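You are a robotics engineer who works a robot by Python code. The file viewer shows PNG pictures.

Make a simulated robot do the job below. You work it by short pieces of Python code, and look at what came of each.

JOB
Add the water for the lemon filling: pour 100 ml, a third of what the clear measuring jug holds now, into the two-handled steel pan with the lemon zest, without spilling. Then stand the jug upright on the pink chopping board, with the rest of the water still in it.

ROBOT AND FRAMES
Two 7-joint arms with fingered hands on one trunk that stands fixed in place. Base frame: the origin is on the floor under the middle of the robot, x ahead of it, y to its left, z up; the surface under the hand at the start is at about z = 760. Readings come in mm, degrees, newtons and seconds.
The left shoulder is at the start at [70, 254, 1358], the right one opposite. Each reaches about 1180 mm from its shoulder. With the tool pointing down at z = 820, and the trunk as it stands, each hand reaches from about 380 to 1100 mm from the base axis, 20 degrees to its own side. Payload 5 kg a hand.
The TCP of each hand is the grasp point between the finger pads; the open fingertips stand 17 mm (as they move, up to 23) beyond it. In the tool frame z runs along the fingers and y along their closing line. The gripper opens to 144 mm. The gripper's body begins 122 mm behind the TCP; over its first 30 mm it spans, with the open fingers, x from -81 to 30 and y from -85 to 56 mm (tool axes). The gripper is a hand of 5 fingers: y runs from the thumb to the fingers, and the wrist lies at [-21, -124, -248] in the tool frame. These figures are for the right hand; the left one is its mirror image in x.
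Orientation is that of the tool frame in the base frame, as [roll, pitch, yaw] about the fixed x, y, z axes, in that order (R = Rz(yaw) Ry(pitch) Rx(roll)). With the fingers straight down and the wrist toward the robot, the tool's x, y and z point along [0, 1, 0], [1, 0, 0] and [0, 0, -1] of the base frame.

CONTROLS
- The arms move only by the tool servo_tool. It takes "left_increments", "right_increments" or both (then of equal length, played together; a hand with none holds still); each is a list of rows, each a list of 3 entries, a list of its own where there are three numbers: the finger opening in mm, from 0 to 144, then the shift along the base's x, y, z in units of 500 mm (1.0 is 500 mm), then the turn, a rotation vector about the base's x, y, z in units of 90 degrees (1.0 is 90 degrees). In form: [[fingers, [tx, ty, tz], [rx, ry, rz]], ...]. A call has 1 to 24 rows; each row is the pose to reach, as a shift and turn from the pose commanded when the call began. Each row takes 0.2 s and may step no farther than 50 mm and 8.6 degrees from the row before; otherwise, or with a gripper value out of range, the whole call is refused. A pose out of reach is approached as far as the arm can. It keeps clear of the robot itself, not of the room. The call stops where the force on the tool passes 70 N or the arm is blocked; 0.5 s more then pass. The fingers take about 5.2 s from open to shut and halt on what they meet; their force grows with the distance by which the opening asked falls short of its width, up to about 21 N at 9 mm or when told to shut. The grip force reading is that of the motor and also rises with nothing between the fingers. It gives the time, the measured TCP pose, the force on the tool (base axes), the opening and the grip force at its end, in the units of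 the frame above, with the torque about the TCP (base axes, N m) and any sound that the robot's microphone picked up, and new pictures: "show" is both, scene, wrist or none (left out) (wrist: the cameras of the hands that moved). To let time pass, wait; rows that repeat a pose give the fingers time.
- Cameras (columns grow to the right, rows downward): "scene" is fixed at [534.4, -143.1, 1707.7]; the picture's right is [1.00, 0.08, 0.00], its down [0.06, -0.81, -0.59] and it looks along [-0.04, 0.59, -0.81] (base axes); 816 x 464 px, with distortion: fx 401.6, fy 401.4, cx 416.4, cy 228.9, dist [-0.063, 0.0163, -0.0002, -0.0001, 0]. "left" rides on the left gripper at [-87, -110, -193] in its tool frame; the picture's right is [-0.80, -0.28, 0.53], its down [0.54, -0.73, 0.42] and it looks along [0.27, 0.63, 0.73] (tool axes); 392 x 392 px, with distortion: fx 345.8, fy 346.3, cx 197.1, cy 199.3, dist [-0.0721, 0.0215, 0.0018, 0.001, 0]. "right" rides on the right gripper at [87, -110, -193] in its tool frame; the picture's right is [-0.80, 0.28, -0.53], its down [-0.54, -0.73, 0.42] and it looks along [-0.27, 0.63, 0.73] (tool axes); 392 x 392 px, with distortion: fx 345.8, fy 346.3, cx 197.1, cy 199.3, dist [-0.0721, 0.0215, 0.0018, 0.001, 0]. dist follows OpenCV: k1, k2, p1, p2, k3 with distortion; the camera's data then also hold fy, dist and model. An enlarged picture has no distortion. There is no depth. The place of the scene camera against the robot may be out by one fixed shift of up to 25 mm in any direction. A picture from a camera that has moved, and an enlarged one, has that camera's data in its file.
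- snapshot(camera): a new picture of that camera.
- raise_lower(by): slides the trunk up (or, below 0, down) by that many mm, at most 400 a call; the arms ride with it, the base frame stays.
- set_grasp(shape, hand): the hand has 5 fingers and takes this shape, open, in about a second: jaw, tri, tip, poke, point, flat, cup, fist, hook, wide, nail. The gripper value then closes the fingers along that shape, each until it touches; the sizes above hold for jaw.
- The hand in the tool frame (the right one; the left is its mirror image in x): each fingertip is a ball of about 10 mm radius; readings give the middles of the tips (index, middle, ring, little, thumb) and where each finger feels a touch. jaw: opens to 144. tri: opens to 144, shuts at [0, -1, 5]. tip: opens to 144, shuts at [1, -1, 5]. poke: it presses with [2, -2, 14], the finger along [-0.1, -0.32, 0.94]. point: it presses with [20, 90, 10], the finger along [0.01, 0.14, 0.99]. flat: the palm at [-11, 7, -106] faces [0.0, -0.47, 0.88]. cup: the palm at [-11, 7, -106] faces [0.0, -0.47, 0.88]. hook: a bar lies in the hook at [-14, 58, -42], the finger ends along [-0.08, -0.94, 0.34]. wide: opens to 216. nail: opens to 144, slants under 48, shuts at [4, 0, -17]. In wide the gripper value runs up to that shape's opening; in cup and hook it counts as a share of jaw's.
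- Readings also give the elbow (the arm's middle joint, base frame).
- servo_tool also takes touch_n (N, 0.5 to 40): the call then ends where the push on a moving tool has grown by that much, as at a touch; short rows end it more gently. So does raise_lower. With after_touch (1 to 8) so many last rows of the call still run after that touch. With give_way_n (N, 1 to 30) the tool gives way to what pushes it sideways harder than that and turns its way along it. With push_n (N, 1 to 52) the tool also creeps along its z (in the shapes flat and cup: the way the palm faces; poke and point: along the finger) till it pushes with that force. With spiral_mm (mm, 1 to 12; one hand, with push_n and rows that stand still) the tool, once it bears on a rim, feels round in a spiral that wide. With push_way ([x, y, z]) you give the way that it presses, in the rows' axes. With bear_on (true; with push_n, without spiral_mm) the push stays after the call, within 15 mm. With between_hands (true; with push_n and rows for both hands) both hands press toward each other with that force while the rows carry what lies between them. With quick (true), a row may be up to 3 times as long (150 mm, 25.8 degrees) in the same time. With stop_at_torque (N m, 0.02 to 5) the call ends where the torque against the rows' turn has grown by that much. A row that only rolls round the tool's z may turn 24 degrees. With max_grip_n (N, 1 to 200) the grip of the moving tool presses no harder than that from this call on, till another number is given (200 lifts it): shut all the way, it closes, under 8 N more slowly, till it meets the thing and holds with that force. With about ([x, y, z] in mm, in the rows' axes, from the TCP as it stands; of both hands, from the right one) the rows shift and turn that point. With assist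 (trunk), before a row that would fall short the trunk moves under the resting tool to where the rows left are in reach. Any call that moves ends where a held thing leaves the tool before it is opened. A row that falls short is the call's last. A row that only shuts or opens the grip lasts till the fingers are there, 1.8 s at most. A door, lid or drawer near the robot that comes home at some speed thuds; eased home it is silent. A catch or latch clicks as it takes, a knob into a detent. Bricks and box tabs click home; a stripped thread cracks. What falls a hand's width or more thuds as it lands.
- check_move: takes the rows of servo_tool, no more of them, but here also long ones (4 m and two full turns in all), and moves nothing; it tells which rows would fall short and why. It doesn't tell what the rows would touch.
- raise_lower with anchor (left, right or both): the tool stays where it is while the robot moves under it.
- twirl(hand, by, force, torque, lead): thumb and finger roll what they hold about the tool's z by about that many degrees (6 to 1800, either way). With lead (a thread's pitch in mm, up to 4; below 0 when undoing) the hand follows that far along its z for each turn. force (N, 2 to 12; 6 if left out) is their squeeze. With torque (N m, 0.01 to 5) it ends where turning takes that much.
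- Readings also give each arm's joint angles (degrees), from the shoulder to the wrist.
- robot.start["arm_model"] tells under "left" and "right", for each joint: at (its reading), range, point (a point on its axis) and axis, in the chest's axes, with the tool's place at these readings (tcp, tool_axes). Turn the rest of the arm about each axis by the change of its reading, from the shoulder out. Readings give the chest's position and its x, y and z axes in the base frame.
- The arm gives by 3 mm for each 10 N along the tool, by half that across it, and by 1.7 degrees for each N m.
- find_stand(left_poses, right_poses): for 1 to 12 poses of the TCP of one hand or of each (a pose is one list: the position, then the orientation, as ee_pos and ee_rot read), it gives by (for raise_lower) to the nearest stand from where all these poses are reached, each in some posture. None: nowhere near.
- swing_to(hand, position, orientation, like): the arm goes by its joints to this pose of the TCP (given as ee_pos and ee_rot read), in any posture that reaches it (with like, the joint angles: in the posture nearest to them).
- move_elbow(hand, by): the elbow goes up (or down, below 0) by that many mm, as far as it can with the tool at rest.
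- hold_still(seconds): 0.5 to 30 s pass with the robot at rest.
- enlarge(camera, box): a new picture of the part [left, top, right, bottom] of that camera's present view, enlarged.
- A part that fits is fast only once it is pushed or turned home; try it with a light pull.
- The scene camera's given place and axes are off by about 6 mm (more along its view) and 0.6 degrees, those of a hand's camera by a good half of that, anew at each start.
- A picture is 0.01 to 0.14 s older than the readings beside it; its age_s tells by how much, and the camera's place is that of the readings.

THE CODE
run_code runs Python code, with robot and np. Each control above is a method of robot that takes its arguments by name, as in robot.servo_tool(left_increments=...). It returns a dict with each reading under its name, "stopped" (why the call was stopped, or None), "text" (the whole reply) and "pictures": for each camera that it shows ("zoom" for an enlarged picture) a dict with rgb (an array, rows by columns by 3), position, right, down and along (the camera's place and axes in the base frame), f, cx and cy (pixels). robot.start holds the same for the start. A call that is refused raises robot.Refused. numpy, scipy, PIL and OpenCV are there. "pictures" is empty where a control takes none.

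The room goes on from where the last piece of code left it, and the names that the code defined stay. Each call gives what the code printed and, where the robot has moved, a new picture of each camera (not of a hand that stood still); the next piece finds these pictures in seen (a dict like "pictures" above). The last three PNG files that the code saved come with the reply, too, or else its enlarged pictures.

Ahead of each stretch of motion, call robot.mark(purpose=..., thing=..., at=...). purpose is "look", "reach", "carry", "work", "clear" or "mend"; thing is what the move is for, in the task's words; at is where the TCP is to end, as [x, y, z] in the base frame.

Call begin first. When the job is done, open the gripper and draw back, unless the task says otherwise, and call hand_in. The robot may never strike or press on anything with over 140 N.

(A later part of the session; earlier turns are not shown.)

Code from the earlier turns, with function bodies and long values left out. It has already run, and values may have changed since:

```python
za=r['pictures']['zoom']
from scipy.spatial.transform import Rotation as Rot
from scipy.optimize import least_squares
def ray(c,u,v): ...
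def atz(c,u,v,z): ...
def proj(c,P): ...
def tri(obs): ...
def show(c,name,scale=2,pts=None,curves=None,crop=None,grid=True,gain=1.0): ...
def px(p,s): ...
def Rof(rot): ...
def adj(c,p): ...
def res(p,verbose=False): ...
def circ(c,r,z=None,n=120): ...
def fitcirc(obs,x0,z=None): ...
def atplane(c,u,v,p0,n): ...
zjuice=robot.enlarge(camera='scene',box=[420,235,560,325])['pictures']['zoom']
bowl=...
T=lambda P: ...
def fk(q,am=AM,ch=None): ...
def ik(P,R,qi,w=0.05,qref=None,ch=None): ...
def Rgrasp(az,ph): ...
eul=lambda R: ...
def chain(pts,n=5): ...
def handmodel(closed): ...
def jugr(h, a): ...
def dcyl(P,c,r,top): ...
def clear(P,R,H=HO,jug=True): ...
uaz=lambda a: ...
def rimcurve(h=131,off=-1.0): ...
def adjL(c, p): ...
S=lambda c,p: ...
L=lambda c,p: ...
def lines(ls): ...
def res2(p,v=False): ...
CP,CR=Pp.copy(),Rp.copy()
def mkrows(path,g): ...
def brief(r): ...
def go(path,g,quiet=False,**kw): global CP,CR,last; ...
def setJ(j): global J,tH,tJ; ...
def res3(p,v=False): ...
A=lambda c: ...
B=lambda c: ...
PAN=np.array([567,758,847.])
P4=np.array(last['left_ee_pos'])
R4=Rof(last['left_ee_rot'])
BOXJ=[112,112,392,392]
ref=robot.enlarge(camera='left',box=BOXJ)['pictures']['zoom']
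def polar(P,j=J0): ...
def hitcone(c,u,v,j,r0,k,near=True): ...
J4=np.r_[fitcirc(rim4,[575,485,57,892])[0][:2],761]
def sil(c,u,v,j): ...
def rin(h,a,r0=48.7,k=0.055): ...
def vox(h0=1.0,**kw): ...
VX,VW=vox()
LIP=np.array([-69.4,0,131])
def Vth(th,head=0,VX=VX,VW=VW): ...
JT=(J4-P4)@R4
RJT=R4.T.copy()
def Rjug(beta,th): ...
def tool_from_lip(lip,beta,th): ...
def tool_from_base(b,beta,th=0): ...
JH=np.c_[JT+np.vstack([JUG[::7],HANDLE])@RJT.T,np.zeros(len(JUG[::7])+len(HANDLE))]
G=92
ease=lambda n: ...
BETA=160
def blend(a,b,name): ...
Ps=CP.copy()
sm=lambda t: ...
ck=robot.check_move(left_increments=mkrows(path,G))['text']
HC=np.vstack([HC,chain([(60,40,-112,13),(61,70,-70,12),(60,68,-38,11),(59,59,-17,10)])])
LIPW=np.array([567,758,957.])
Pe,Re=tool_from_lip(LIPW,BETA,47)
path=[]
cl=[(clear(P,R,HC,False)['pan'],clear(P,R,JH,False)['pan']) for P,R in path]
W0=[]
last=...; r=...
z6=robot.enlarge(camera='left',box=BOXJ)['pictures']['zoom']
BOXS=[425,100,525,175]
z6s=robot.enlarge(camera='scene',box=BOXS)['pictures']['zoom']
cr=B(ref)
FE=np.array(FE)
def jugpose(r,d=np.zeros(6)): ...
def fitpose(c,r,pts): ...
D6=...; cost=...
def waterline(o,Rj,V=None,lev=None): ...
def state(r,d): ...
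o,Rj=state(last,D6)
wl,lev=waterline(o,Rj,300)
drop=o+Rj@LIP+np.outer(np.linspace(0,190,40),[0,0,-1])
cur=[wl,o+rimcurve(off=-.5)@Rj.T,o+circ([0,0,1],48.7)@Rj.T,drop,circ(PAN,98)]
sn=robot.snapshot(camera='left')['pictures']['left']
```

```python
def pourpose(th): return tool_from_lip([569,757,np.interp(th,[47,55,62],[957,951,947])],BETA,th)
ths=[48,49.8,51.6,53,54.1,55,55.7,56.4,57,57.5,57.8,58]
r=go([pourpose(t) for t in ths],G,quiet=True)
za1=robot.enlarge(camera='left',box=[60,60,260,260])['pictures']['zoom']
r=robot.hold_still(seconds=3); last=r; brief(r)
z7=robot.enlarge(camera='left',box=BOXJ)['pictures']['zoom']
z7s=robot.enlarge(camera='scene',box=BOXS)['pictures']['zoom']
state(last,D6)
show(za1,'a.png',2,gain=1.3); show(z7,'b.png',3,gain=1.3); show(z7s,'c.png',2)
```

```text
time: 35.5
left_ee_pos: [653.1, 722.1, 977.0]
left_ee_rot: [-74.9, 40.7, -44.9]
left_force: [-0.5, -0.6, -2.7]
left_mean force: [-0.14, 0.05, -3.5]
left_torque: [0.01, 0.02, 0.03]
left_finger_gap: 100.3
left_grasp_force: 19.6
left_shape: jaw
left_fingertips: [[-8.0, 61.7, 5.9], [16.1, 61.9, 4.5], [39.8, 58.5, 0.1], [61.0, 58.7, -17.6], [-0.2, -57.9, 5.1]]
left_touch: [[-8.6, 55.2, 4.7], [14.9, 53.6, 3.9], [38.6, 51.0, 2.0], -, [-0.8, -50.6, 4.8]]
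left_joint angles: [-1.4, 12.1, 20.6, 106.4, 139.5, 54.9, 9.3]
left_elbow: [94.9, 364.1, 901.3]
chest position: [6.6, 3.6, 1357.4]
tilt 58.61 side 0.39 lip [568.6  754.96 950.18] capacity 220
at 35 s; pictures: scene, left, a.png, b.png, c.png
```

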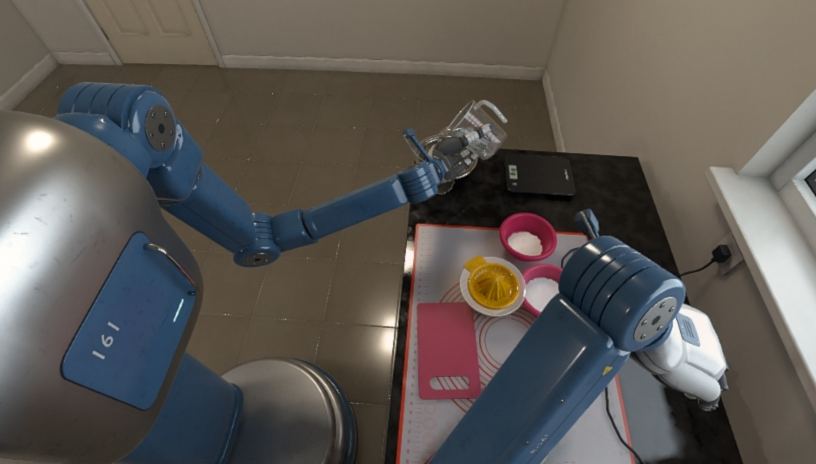

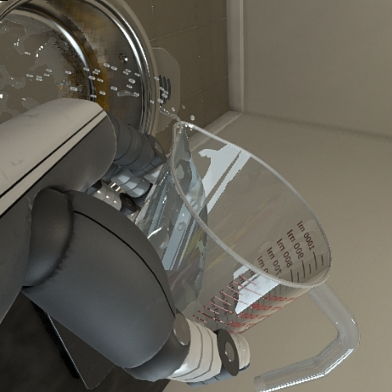

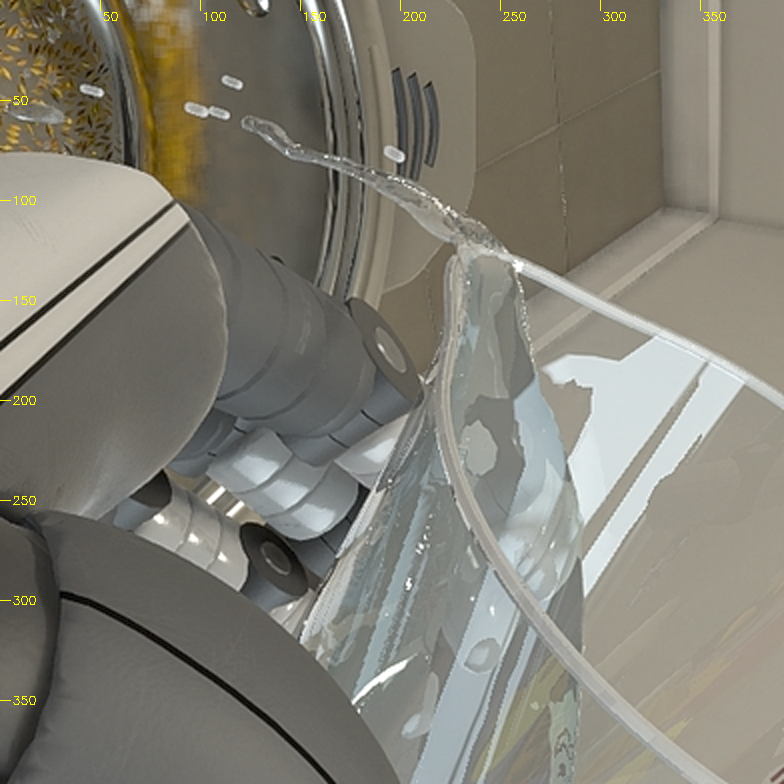

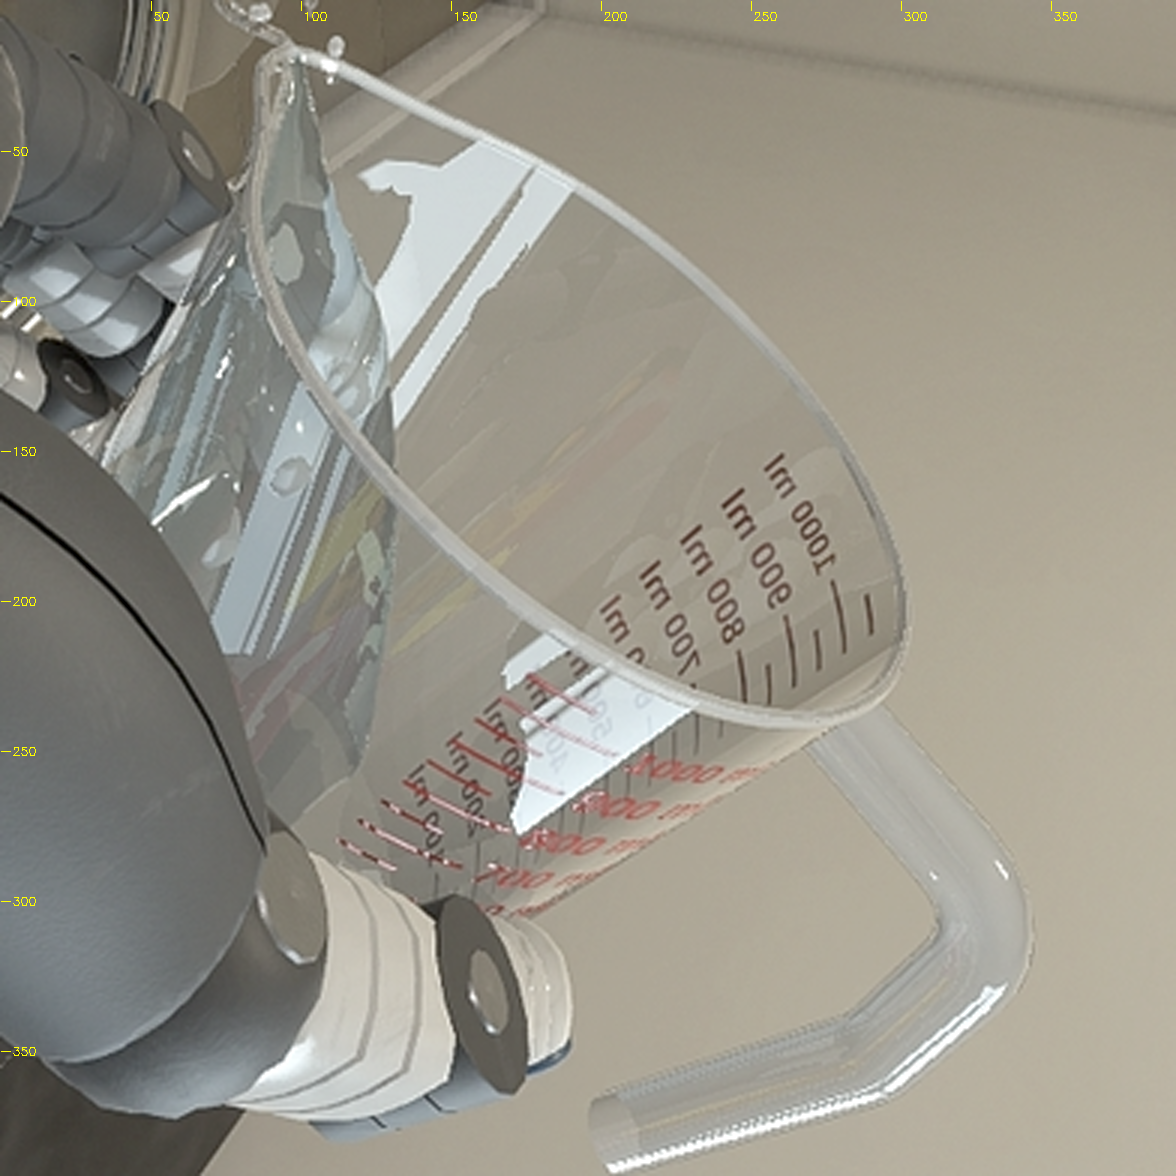

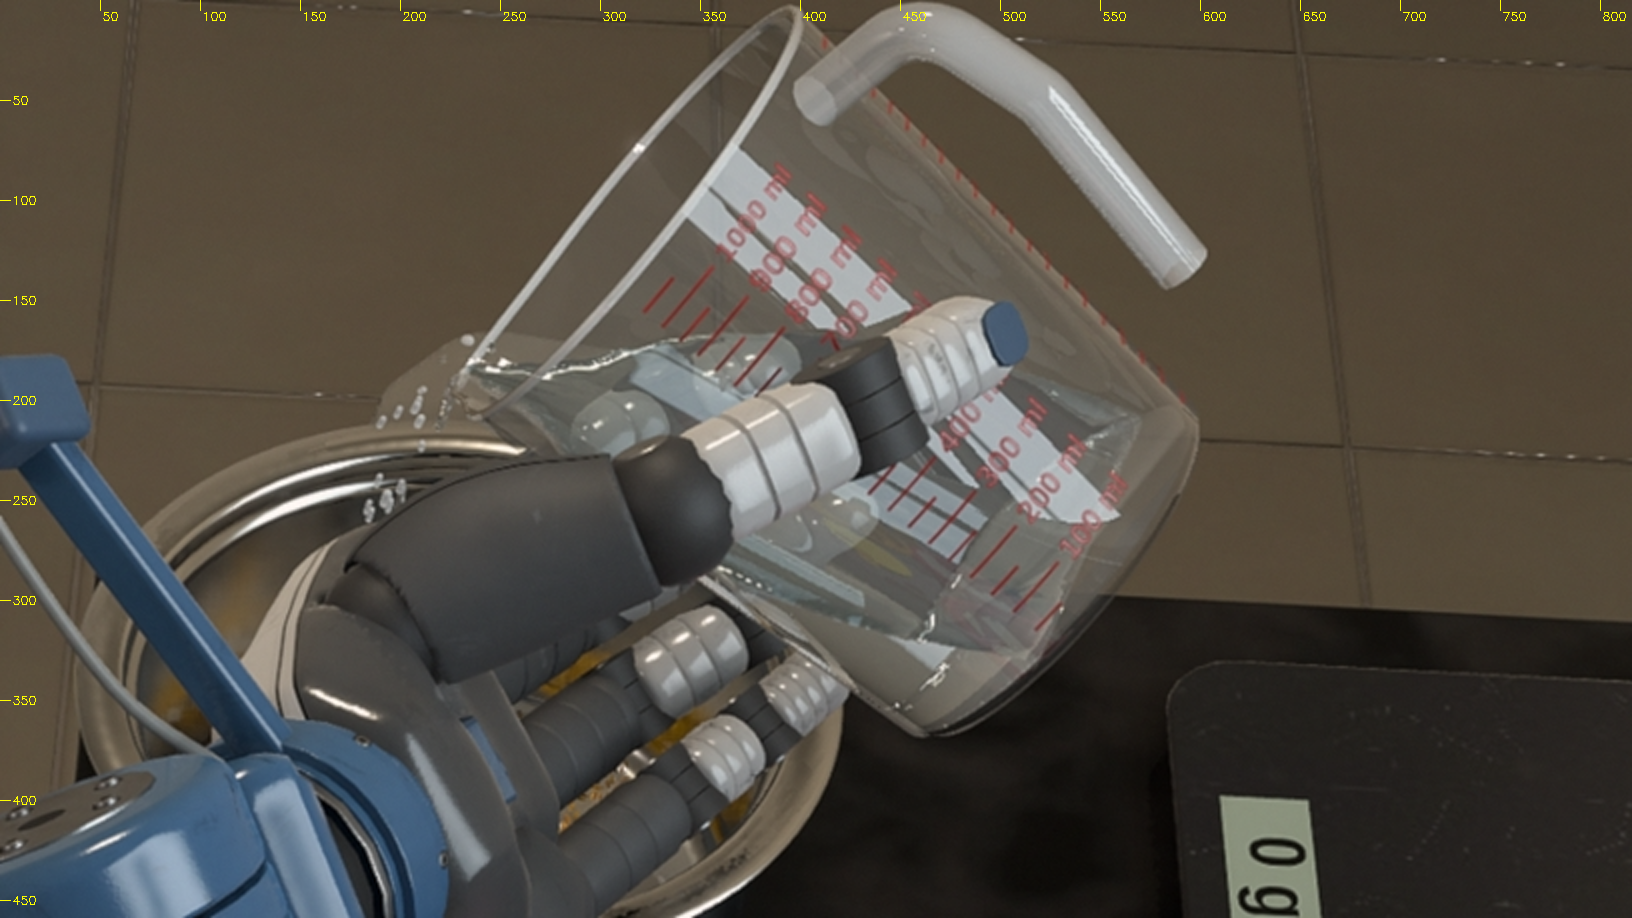

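```python
def volume(c,r,d,pts):
    o,Rj=jugpose(r,d); c=B(c); up=Rj[2]; ls=[]
    for p in pts:
        a=(c['position']-o)@Rj; dd=ray(c,*px(p,3))@Rj; t=np.linspace(100,400,3001); Q=a+t[:,None]*dd
        ins=(np.hypot(Q[:,0],Q[:,1])<rin(Q[:,2],np.arctan2(-Q[:,1],-Q[:,0])))&(Q[:,2]>1); ls.append(Q[np.nonzero(ins)[0][-1]]@up)
    s=VX@up; return [round(VW[s<l].sum()) for l in ls], round(float(np.mean(ls)-LIP@up),2)
r6=dict(left_ee_pos=[654.7,723.7,966.2],left_ee_rot=[-82.9,50.4,-50.8])
D6b,c6=fitpose(z6,r6,[(528,674),(596,713),(618,755),(358,820),(463,868),(396,869),(833,581),(786,615),(773,455),(646,562),(615,1136),(276,57)])
D7,c7=fitpose(z7,last,[(528,676),(596,714),(618,755),(357,821),(462,867),(396,870),(832,581),(785,616),(772,455),(645,563),(612,1133),(276,57)])
print(D6b,D7); state(r6,D6b); state(last,D7)
print(volume(z6,r6,D6b,[(375,400),(398,470),(412,560),(420,650),(420,720),(412,770)]))
print(volume(z7,last,D7,[(370,285),(390,360),(396,450),(396,560),(390,630),(378,700),(360,765)]))
r=robot.hold_still(seconds=2); last=r; print(r['time'],r['left_mean force'])
z8=robot.enlarge(camera='left',box=BOXJ)['pictures']['zoom']
z8p=robot.enlarge(camera='left',box=[0,0,210,210])['pictures']['zoom']
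o,Rj=jugpose(last,D7)
show(z8,'a.png',3,gain=1.0); show(B(z8p),'b.png',3,gain=1.3,curves=[o+Rj@LIP+d*uaz(BETA)+np.outer(np.linspace(0,188,30),[0,0,-1]) for d in (0,30,60)])
```

```text
[ 1.32 -0.27  1.55  0.56 -0.74 -0.02] [ 0.67  0.85  1.53  0.27 -0.45  0.26]
tilt 47.51 side 0.23 lip [566.59 758.26 957.15] capacity 448
tilt 58.40 side 0.16 lip [568.21 756.51 949.7 ] capacity 224
([273, 273, 270, 280, 289, 281], -14.25)
([235, 236, 233, 242, 247, 245, 242], 1.44)
40.9 [0.04, 0.06, -3.49]
at 41 s; pictures: scene, a.png, b.png
```

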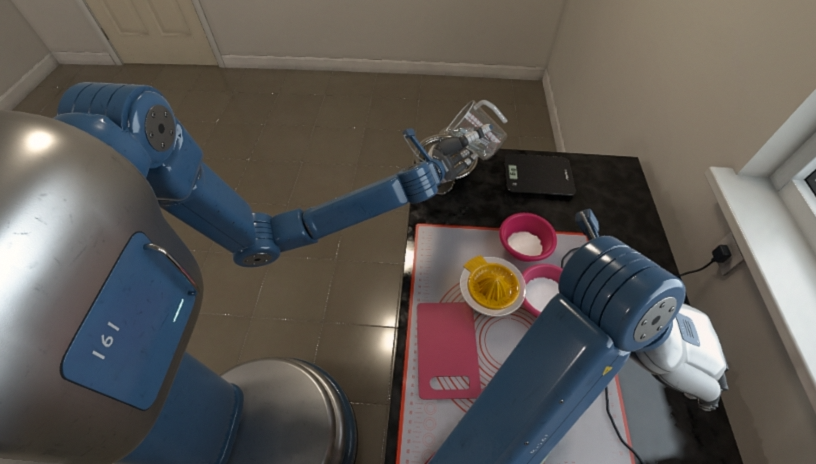

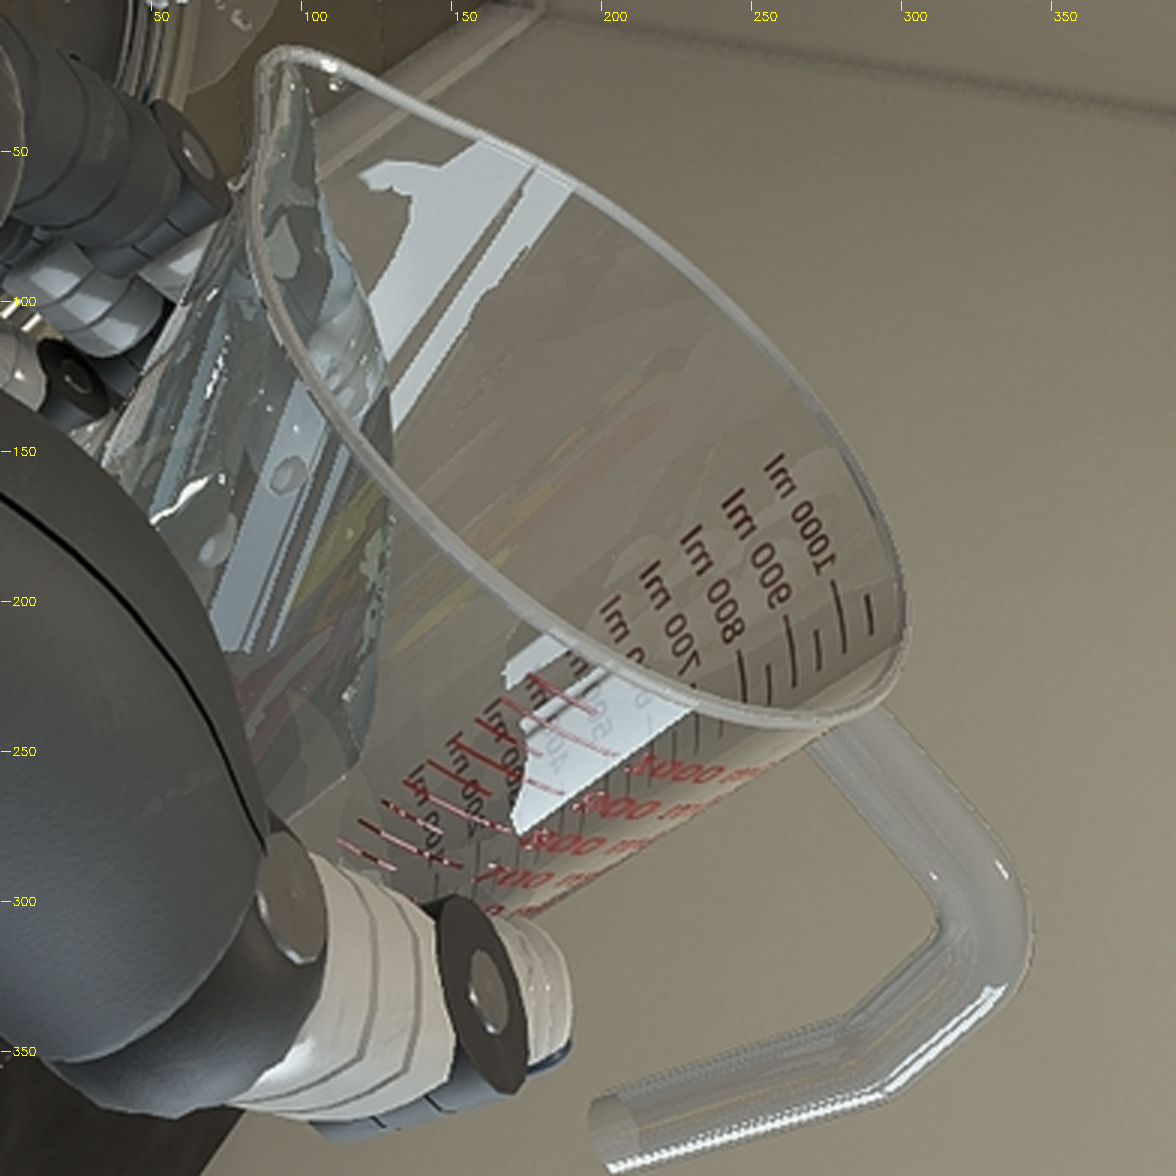

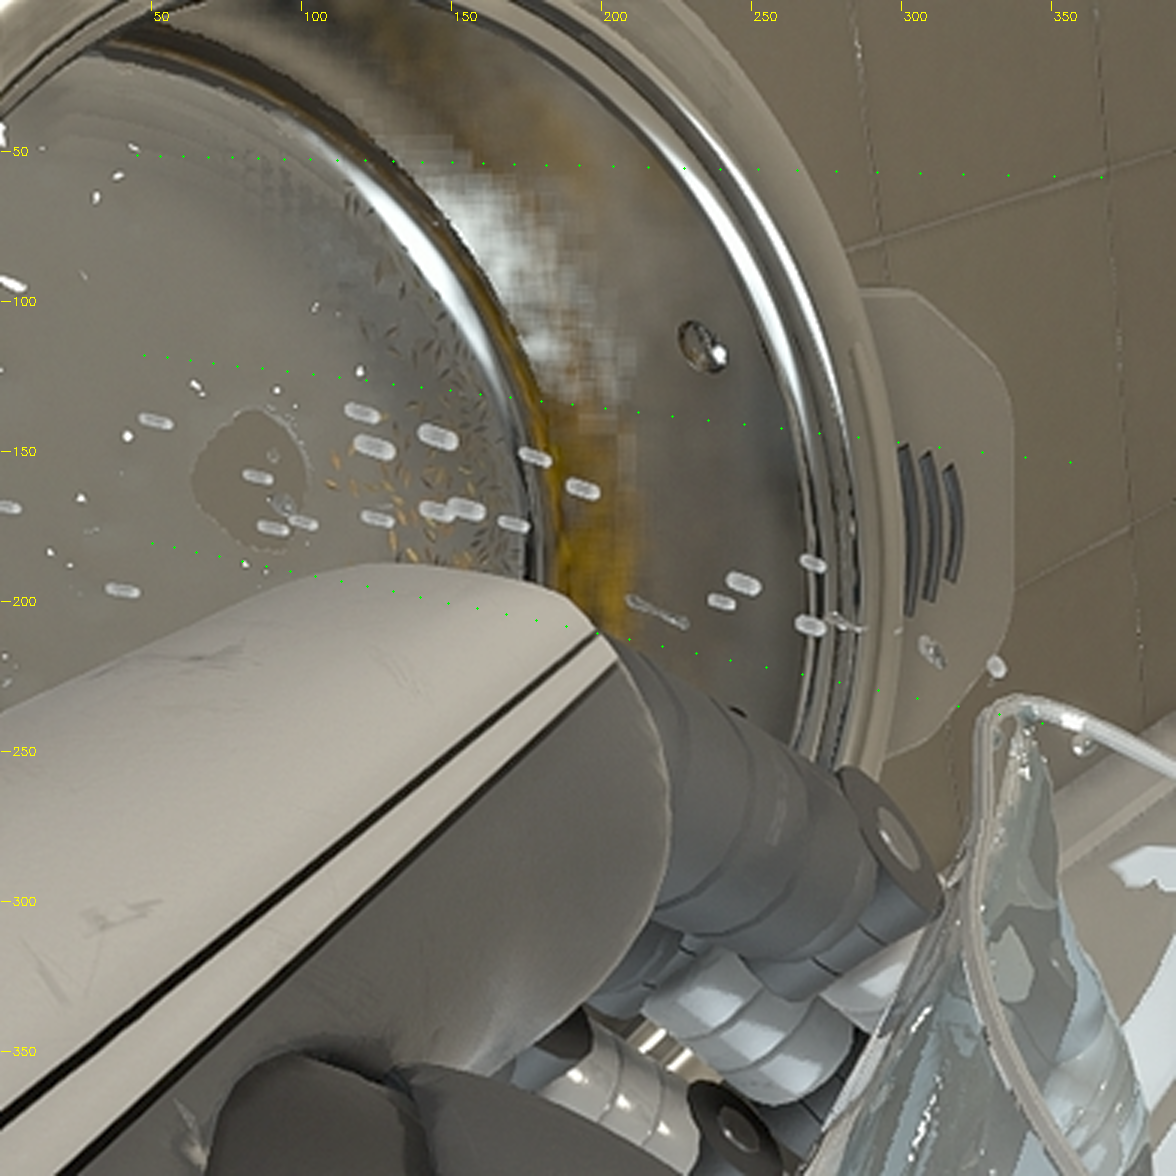

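```python
def pourpose(th): return tool_from_lip([np.interp(th,[58,60],[569,575]),np.interp(th,[58,60],[757,756]),np.interp(th,[47,55,62],[957,951,947])],BETA,th)
r8=last
r=go([pourpose(t) for t in (58.4,59,59.6,60.1,60.45,60.6)],G,quiet=True)
r=robot.hold_still(seconds=2); print(r['time'],r['left_mean force'])
r=robot.hold_still(seconds=3); last=r; brief(r)
z9=robot.enlarge(camera='left',box=BOXJ)['pictures']['zoom']
z9s=robot.enlarge(camera='scene',box=BOXS)['pictures']['zoom']
state(last,D7)
print(volume(z8,r8,D7,[(364,287),(386,360),(394,450),(393,560),(387,630),(376,700),(359,762)]))
show(z9,'a.png',3,gain=1.0); show(z9s,'b.png',2)
```

```text
47.7 [-0.1, 0.08, -3.1]
time: 50.7
left_ee_pos: [658.0, 722.1, 982.1]
left_ee_rot: [-73.9, 38.3, -44.3]
left_force: [-0.4, 0.3, -2.5]
left_mean force: [-0.01, 0.01, -2.87]
left_torque: [-0.03, 0.05, -0.01]
left_finger_gap: 100.3
left_grasp_force: 19.8
left_shape: jaw
left_fingertips: [[-8.0, 61.7, 5.9], [16.1, 61.9, 4.5], [39.8, 58.5, 0.1], [61.0, 58.7, -17.6], [-0.1, -58.4, 5.3]]
left_touch: [[-7.9, 54.7, 4.6], [14.8, 54.5, 3.7], [37.9, 50.7, 1.8], -, [-1.0, -49.6, 5.5]]
left_joint angles: [-0.8, 11.6, 20.9, 106.2, 139.7, 54.0, 10.8]
left_elbow: [97.1, 359.9, 902.6]
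chest position: [6.6, 3.6, 1357.4]
tilt 60.90 side -0.16 lip [574.28 755.99 950.81] capacity 181
([228, 230, 230, 235, 240, 241, 237], 0.94)
at 51 s; pictures: scene, left, a.png, b.png
```

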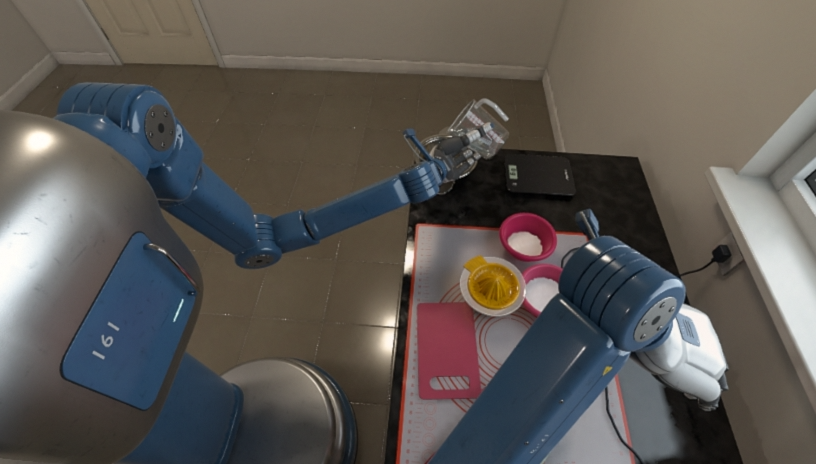

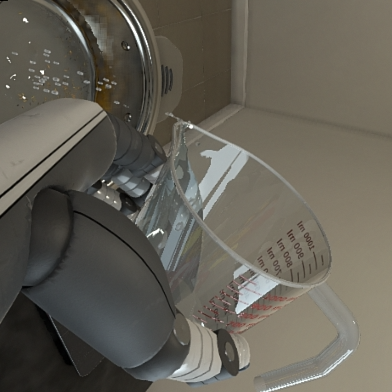

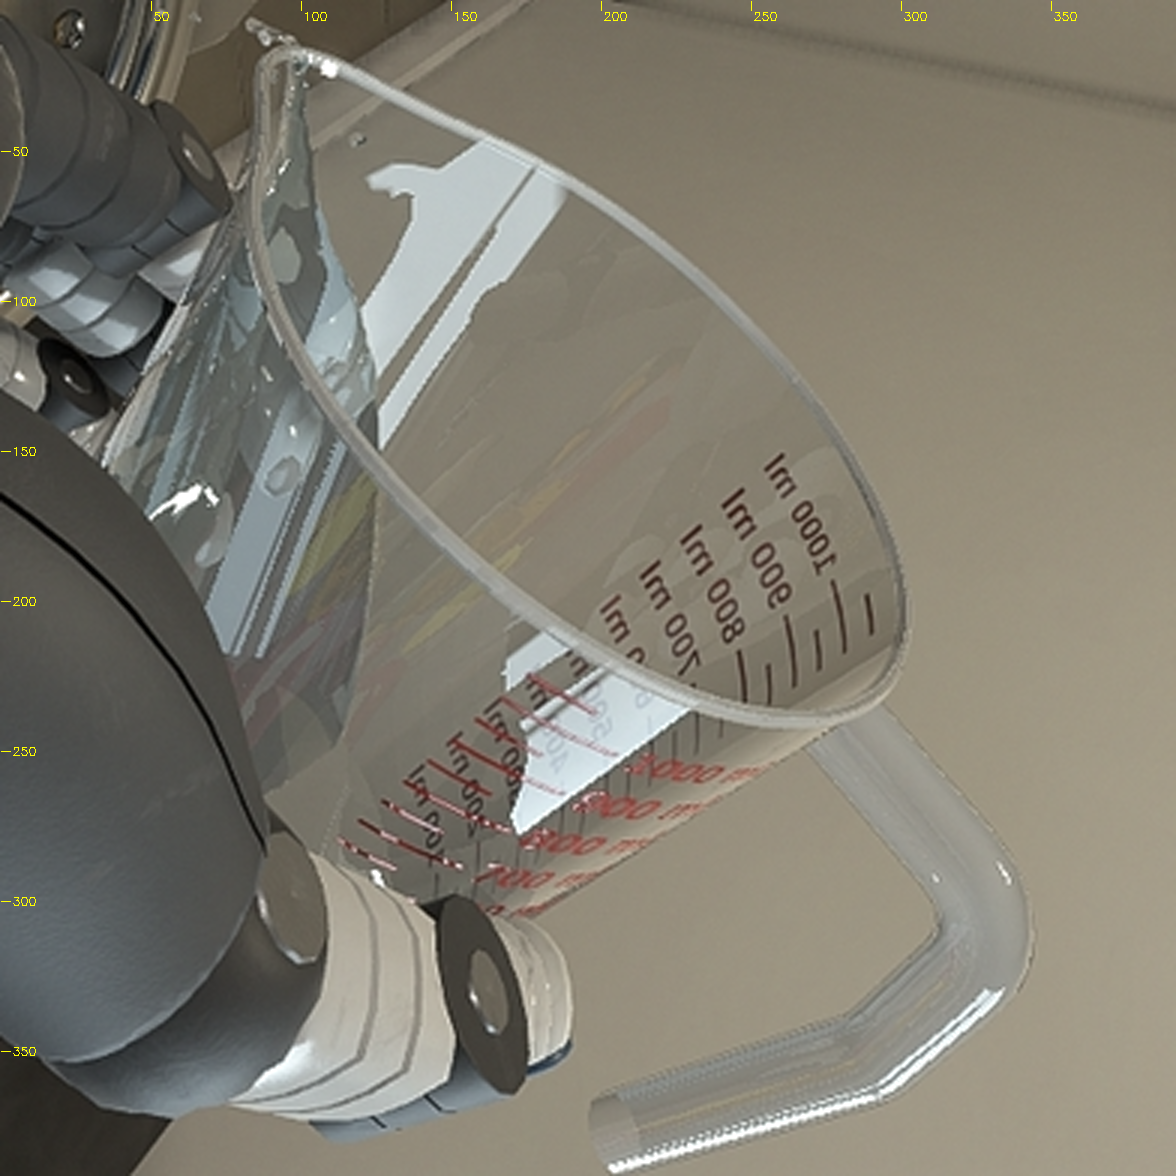

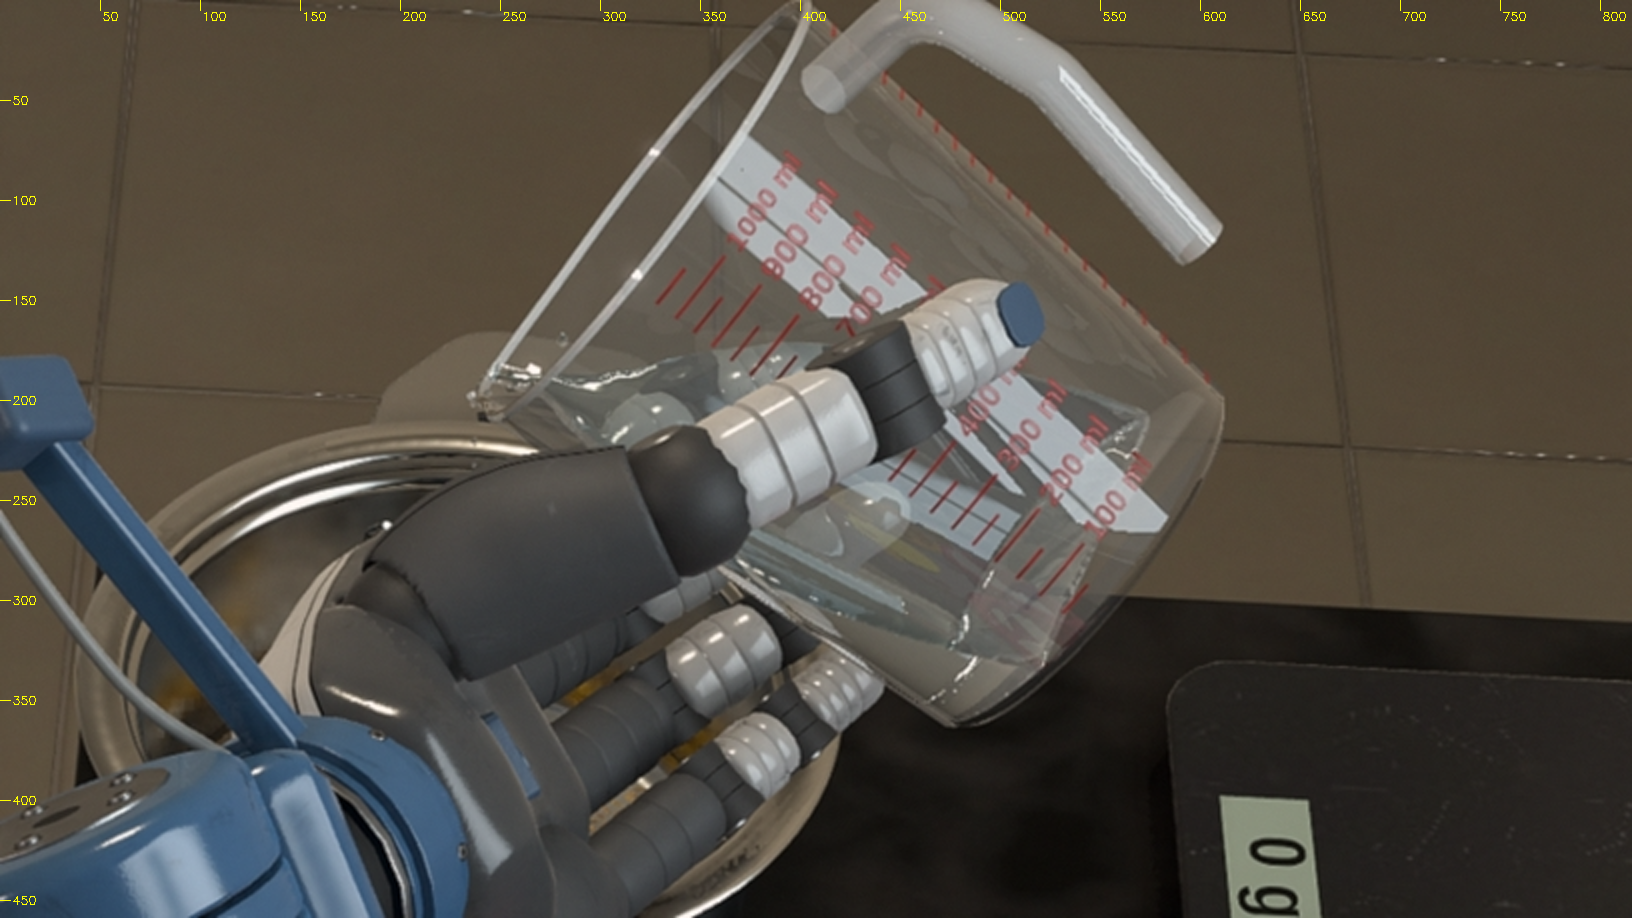

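```python
r9=last
print(volume(z9,r9,D7,[(350,287),(371,360),(379,440),(375,560),(366,625),(352,690),(336,745)]))
r=robot.hold_still(seconds=4); last=r; print(r['time'],r['left_mean force'],r['left_ee_rot'])
z10=robot.enlarge(camera='left',box=BOXJ)['pictures']['zoom']
z10s=robot.enlarge(camera='scene',box=BOXS)['pictures']['zoom']
# upright reference with 300 ml
r4=dict(left_ee_pos=P4,left_ee_rot=eul(R4))
print('upright 300:',volume(ref,r4,np.zeros(6),[(200,486),(290,508),(360,551),(430,625),(475,695),(497,750)]))
def scenefit(c,r,d,pts):
    o,Rj=jugpose(r,d); q=np.array([px(p,2) for p in pts]); c=A(c); e=q-proj(c,o+FE[[0,1,2,10]]@Rj.T); print(e.tolist())
    c['cx']+=e[:,0].mean(); c['cy']+=e[:,1].mean(); return c,o,Rj
c,o,Rj=scenefit(z6s,r6,D6b,[(697,338),(731,309),(771,306),(1217,370)])
show(c,'a.png',4,curves=[waterline(o,Rj,300)[0][::2],o+rimcurve(off=-.5)@Rj.T],crop=(220,100,620,400),gain=1.2)
c,o,Rj=scenefit(z10s,last,D7,[(656,303),(685,268),(724,255),(1200,245)])
show(c,'b.png',4,curves=[waterline(o,Rj,200)[0][::2],o+rimcurve(off=-.5)@Rj.T],crop=(220,100,620,400),gain=1.2)
show(z10,'c.png',3)
```

```text
([176, 170, 167, 166, 162, 154, 174], -1.52)
58.1 [-0.04, -0.07, -2.92] [-73.9, 38.3, -44.3]
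upright 300: ([304, 304, 296, 280, 280, 280], -92.7)
[[-6.927299959024822, 0.1990218058051596], [-6.851274396312192, -0.4065524413961157], [-5.7978428725072035, 1.1626231033025078], [-9.924121306814868, -0.19502240567385343]]
[[-11.521406711489021, 3.907716218731707], [-10.891296695259939, 3.444539988865813], [-10.087705313157983, 3.20770124699402], [-14.74913561181495, 3.252414618928924]]
at 58 s; pictures: scene, a.png, b.png, c.png
```

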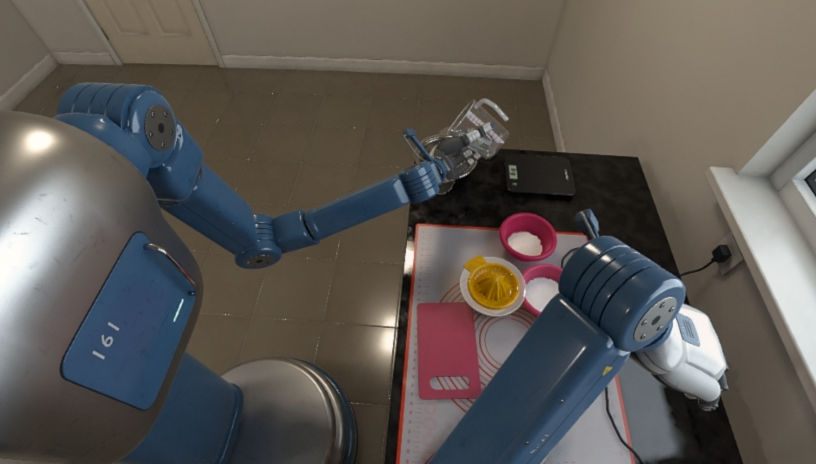

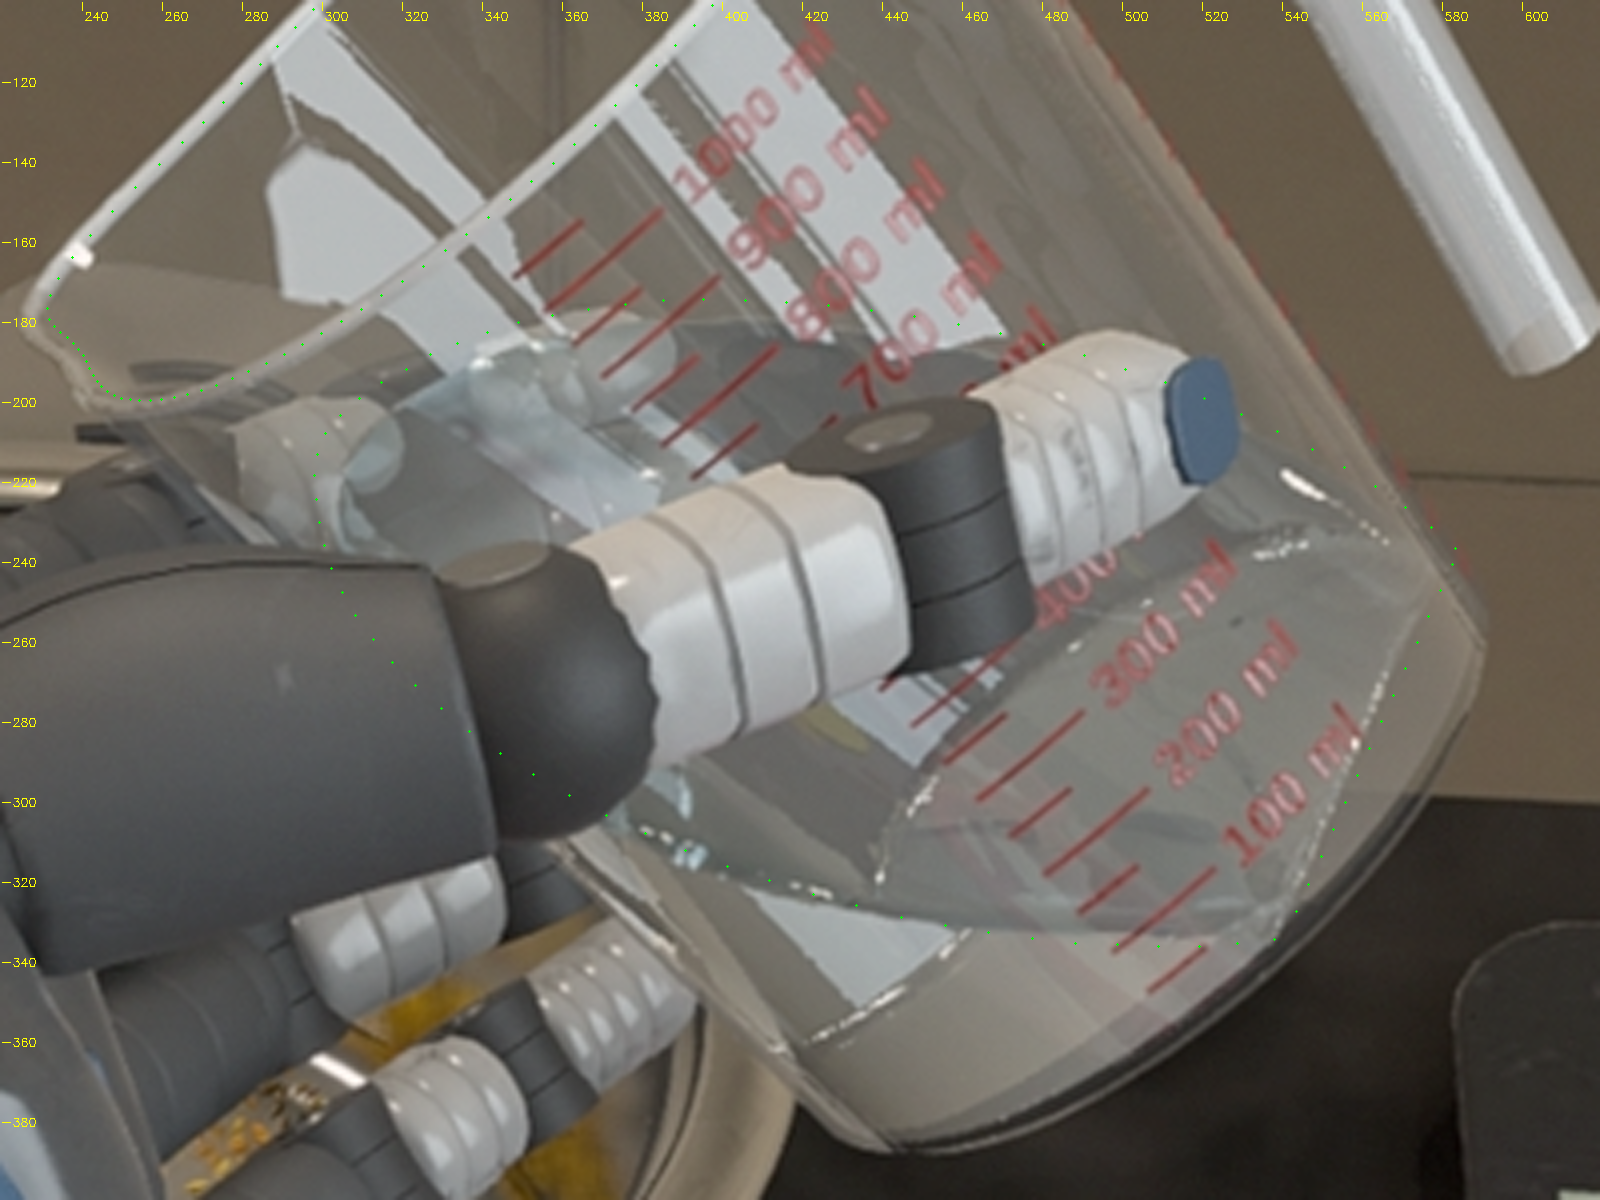

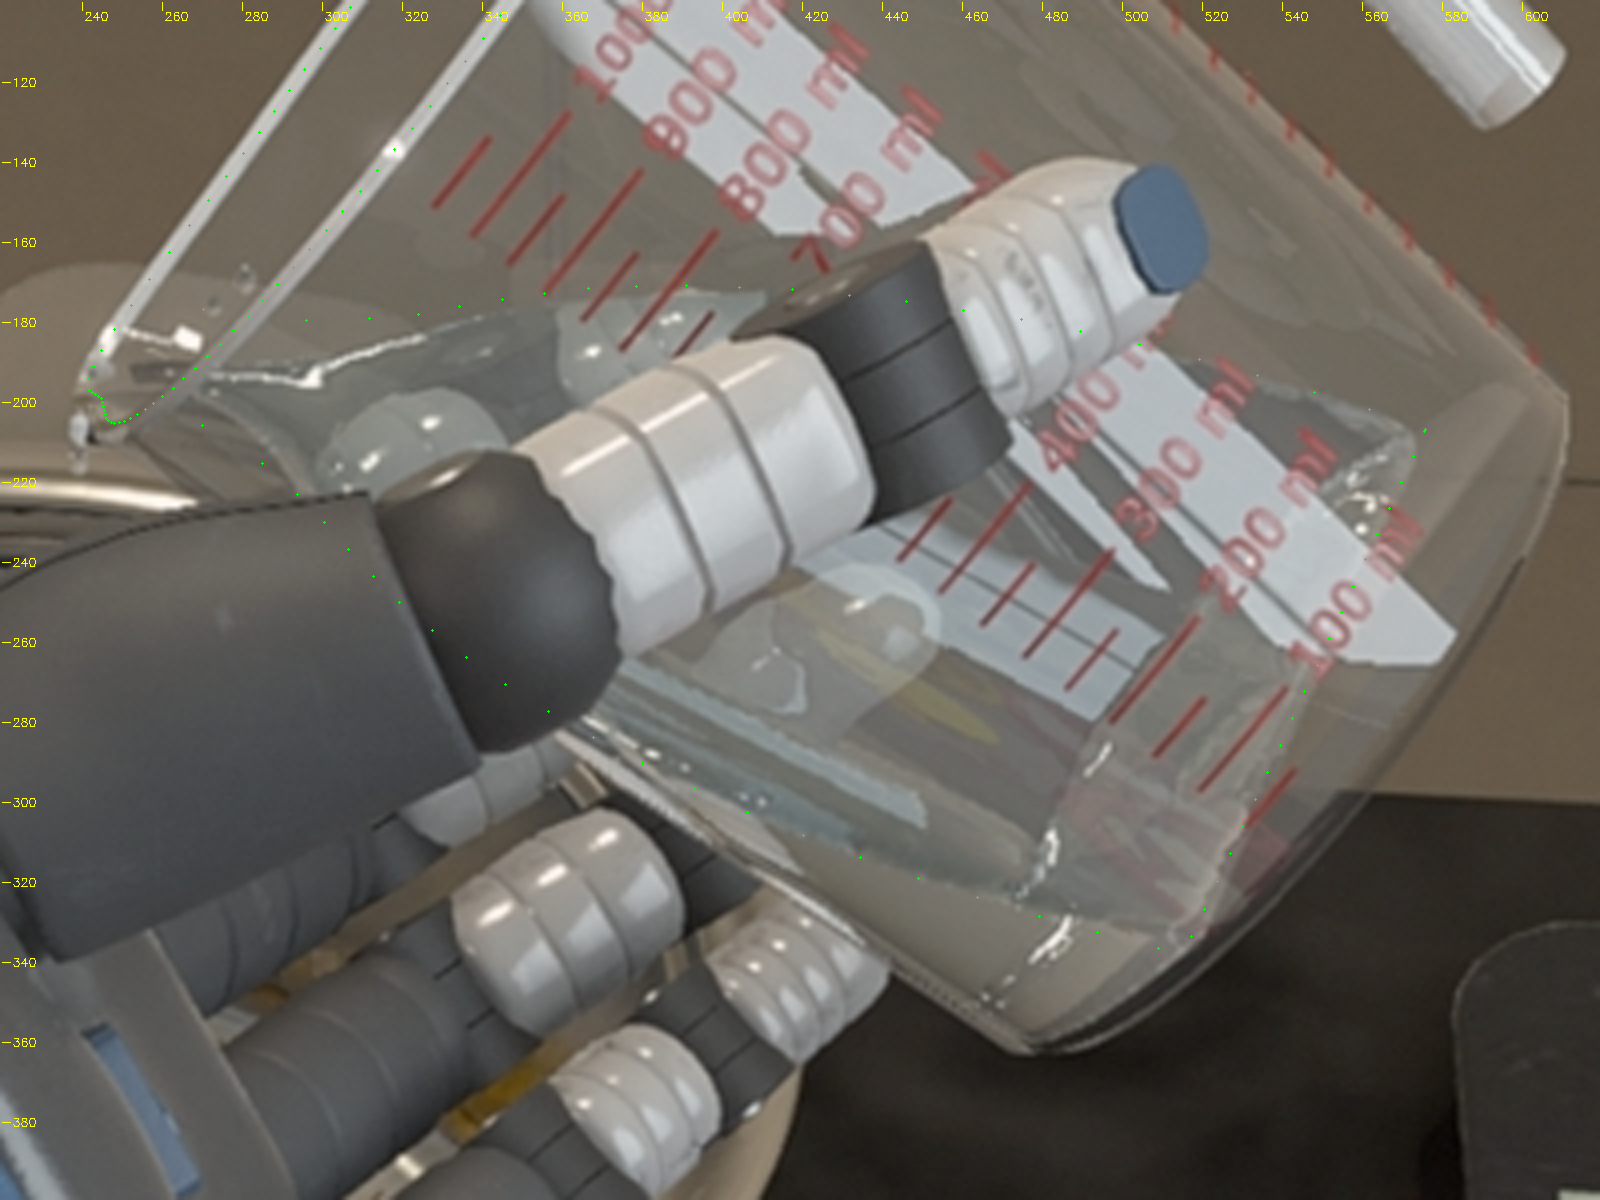

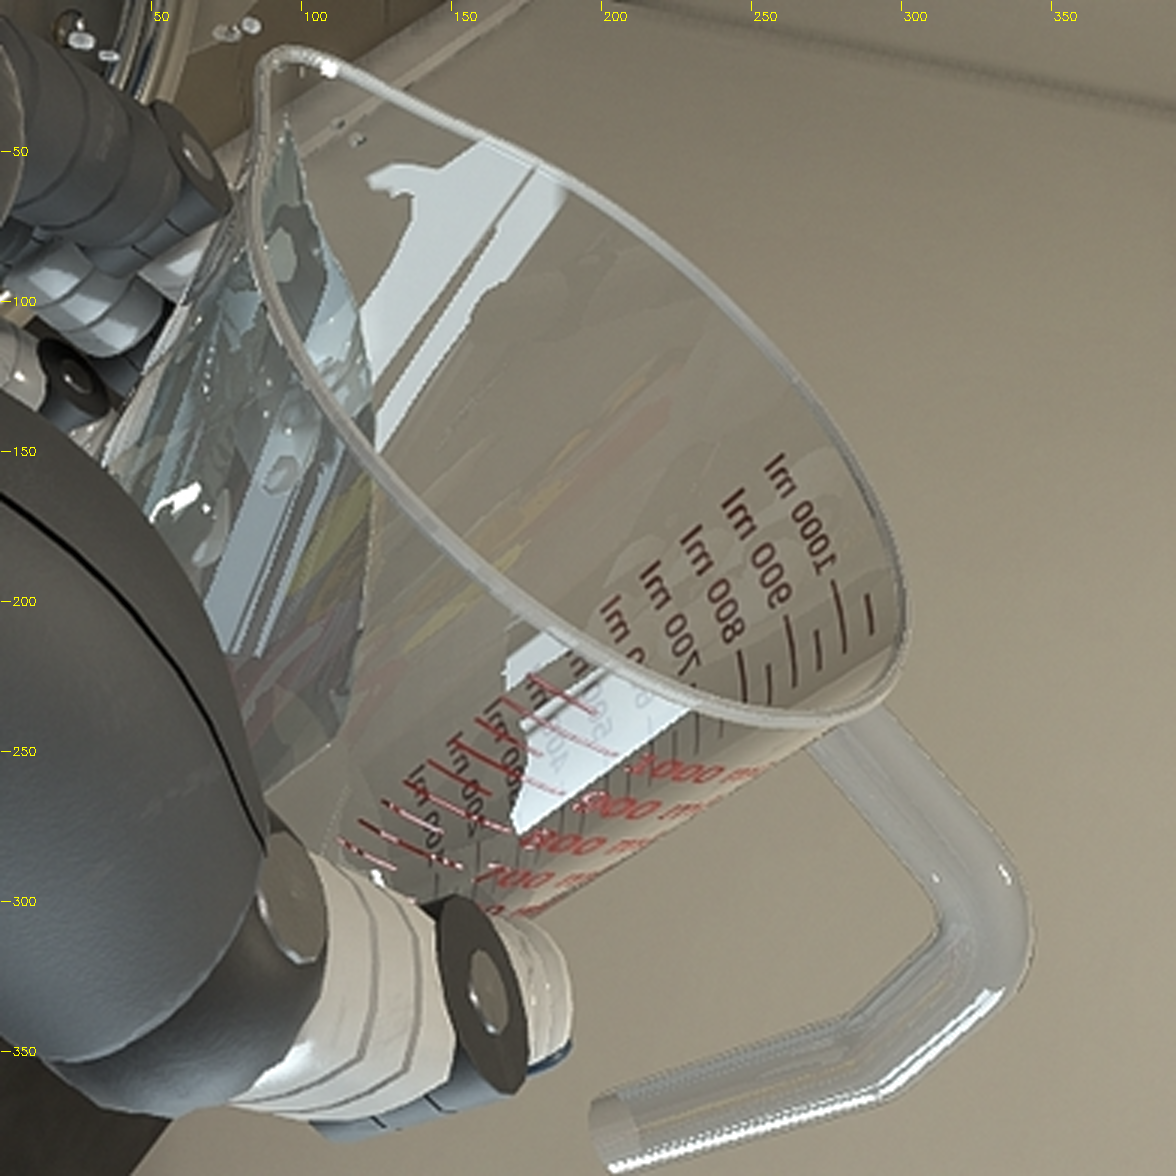

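```python
Ps=CP.copy(); path=[]
for t in np.arange(1,19)/18:
    th=60.6*(1-(0.25*t*(2-t)+0.75*sm(t))); b=sm((t-0.4)/0.6)
    P=Ps+np.array([-22*b,-40*b,-14*sm(t)])
    path.append((P,Rjug(BETA-8*b,th)@RJT.T))
cl=[(clear(P,R,HC,False)['pan'],clear(P,R,JH,False)['pan']) for P,R in path]; print(cl)
robot.mark(purpose='work',thing='tilt the jug back upright to end the pour',at=path[-1][0].tolist())
r=go(path,G)
z11=robot.enlarge(camera='left',box=BOXJ)['pictures']['zoom']
z11s=robot.enlarge(camera='scene',box=[425,105,525,190])['pictures']['zoom']
o,Rj=state(last,D7)
show(B(z11),'a.png',3,curves=[waterline(o,Rj,200)[0][::3]]); show(z11s,'b.png',2)
BD=np.array([atz(A(za),*p,766) for p in [(248,282),(327,281),(339,419),(250,420),(265,388),(322,388)]]); print(BD,BD[:4].mean(0))
print(fitcirc([(A(zjuice),u,v) for c,u,v in bowl],[690,350,80,0],z=830))
```

```text
[(11, 58), (12, 55), (13, 51), (16, 47), (18, 43), (22, 40), (25, 38), (30, 37), (34, 37), (38, 37), (41, 38), (44, 39), (47, 40), (50, 42), (51, 43), (53, 44), (54, 45), (54, 45)]
time: 62.2
left_ee_pos: [633.9, 682.4, 966.4]
left_ee_rot: [180.0, 68.0, -148.1]
left_force: [0.9, 0.3, -2.7]
left_torque: [0.06, -0.1, 0.03]
left_finger_gap: 100.3
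left_grasp_force: 18.2
left_shape: jaw
left_fingertips: [[-8.0, 61.7, 5.9], [16.2, 60.6, 5.0], [39.4, 57.0, 0.5], [61.0, 58.7, -17.6], [0.0, -60.2, 5.0]]
left_touch: [[-8.6, 53.9, 5.4], [14.5, 53.4, 4.9], [37.7, 49.8, 2.2], -, [-0.6, -51.0, 5.3]]
left_joint angles: [-4.2, 25.0, 7.3, 112.1, 138.5, 81.2, -36.3]
left_elbow: [74.4, 456.8, 935.9]
left joints allow a turn about the tool's z of: [250.0, -220.0]
chest position: [6.4, 2.8, 1358.9]
tilt 0.45 side 0.27 lip [ 572.29  719.29 1029.49] capacity 1122
[[514.15 287.96 766.  ]
 [657.59 300.85 766.  ]
 [674.49  64.41 766.  ]
 [534.05  52.45 766.  ]
 [555.06 103.27 766.  ]
 [647.8  110.21 766.  ]] [595.07 176.42 766.  ]
(array([700.6 , 323.13,  83.25]), np.float64(0.5668267891398334))
at 62 s; pictures: scene, left, a.png, b.png
```

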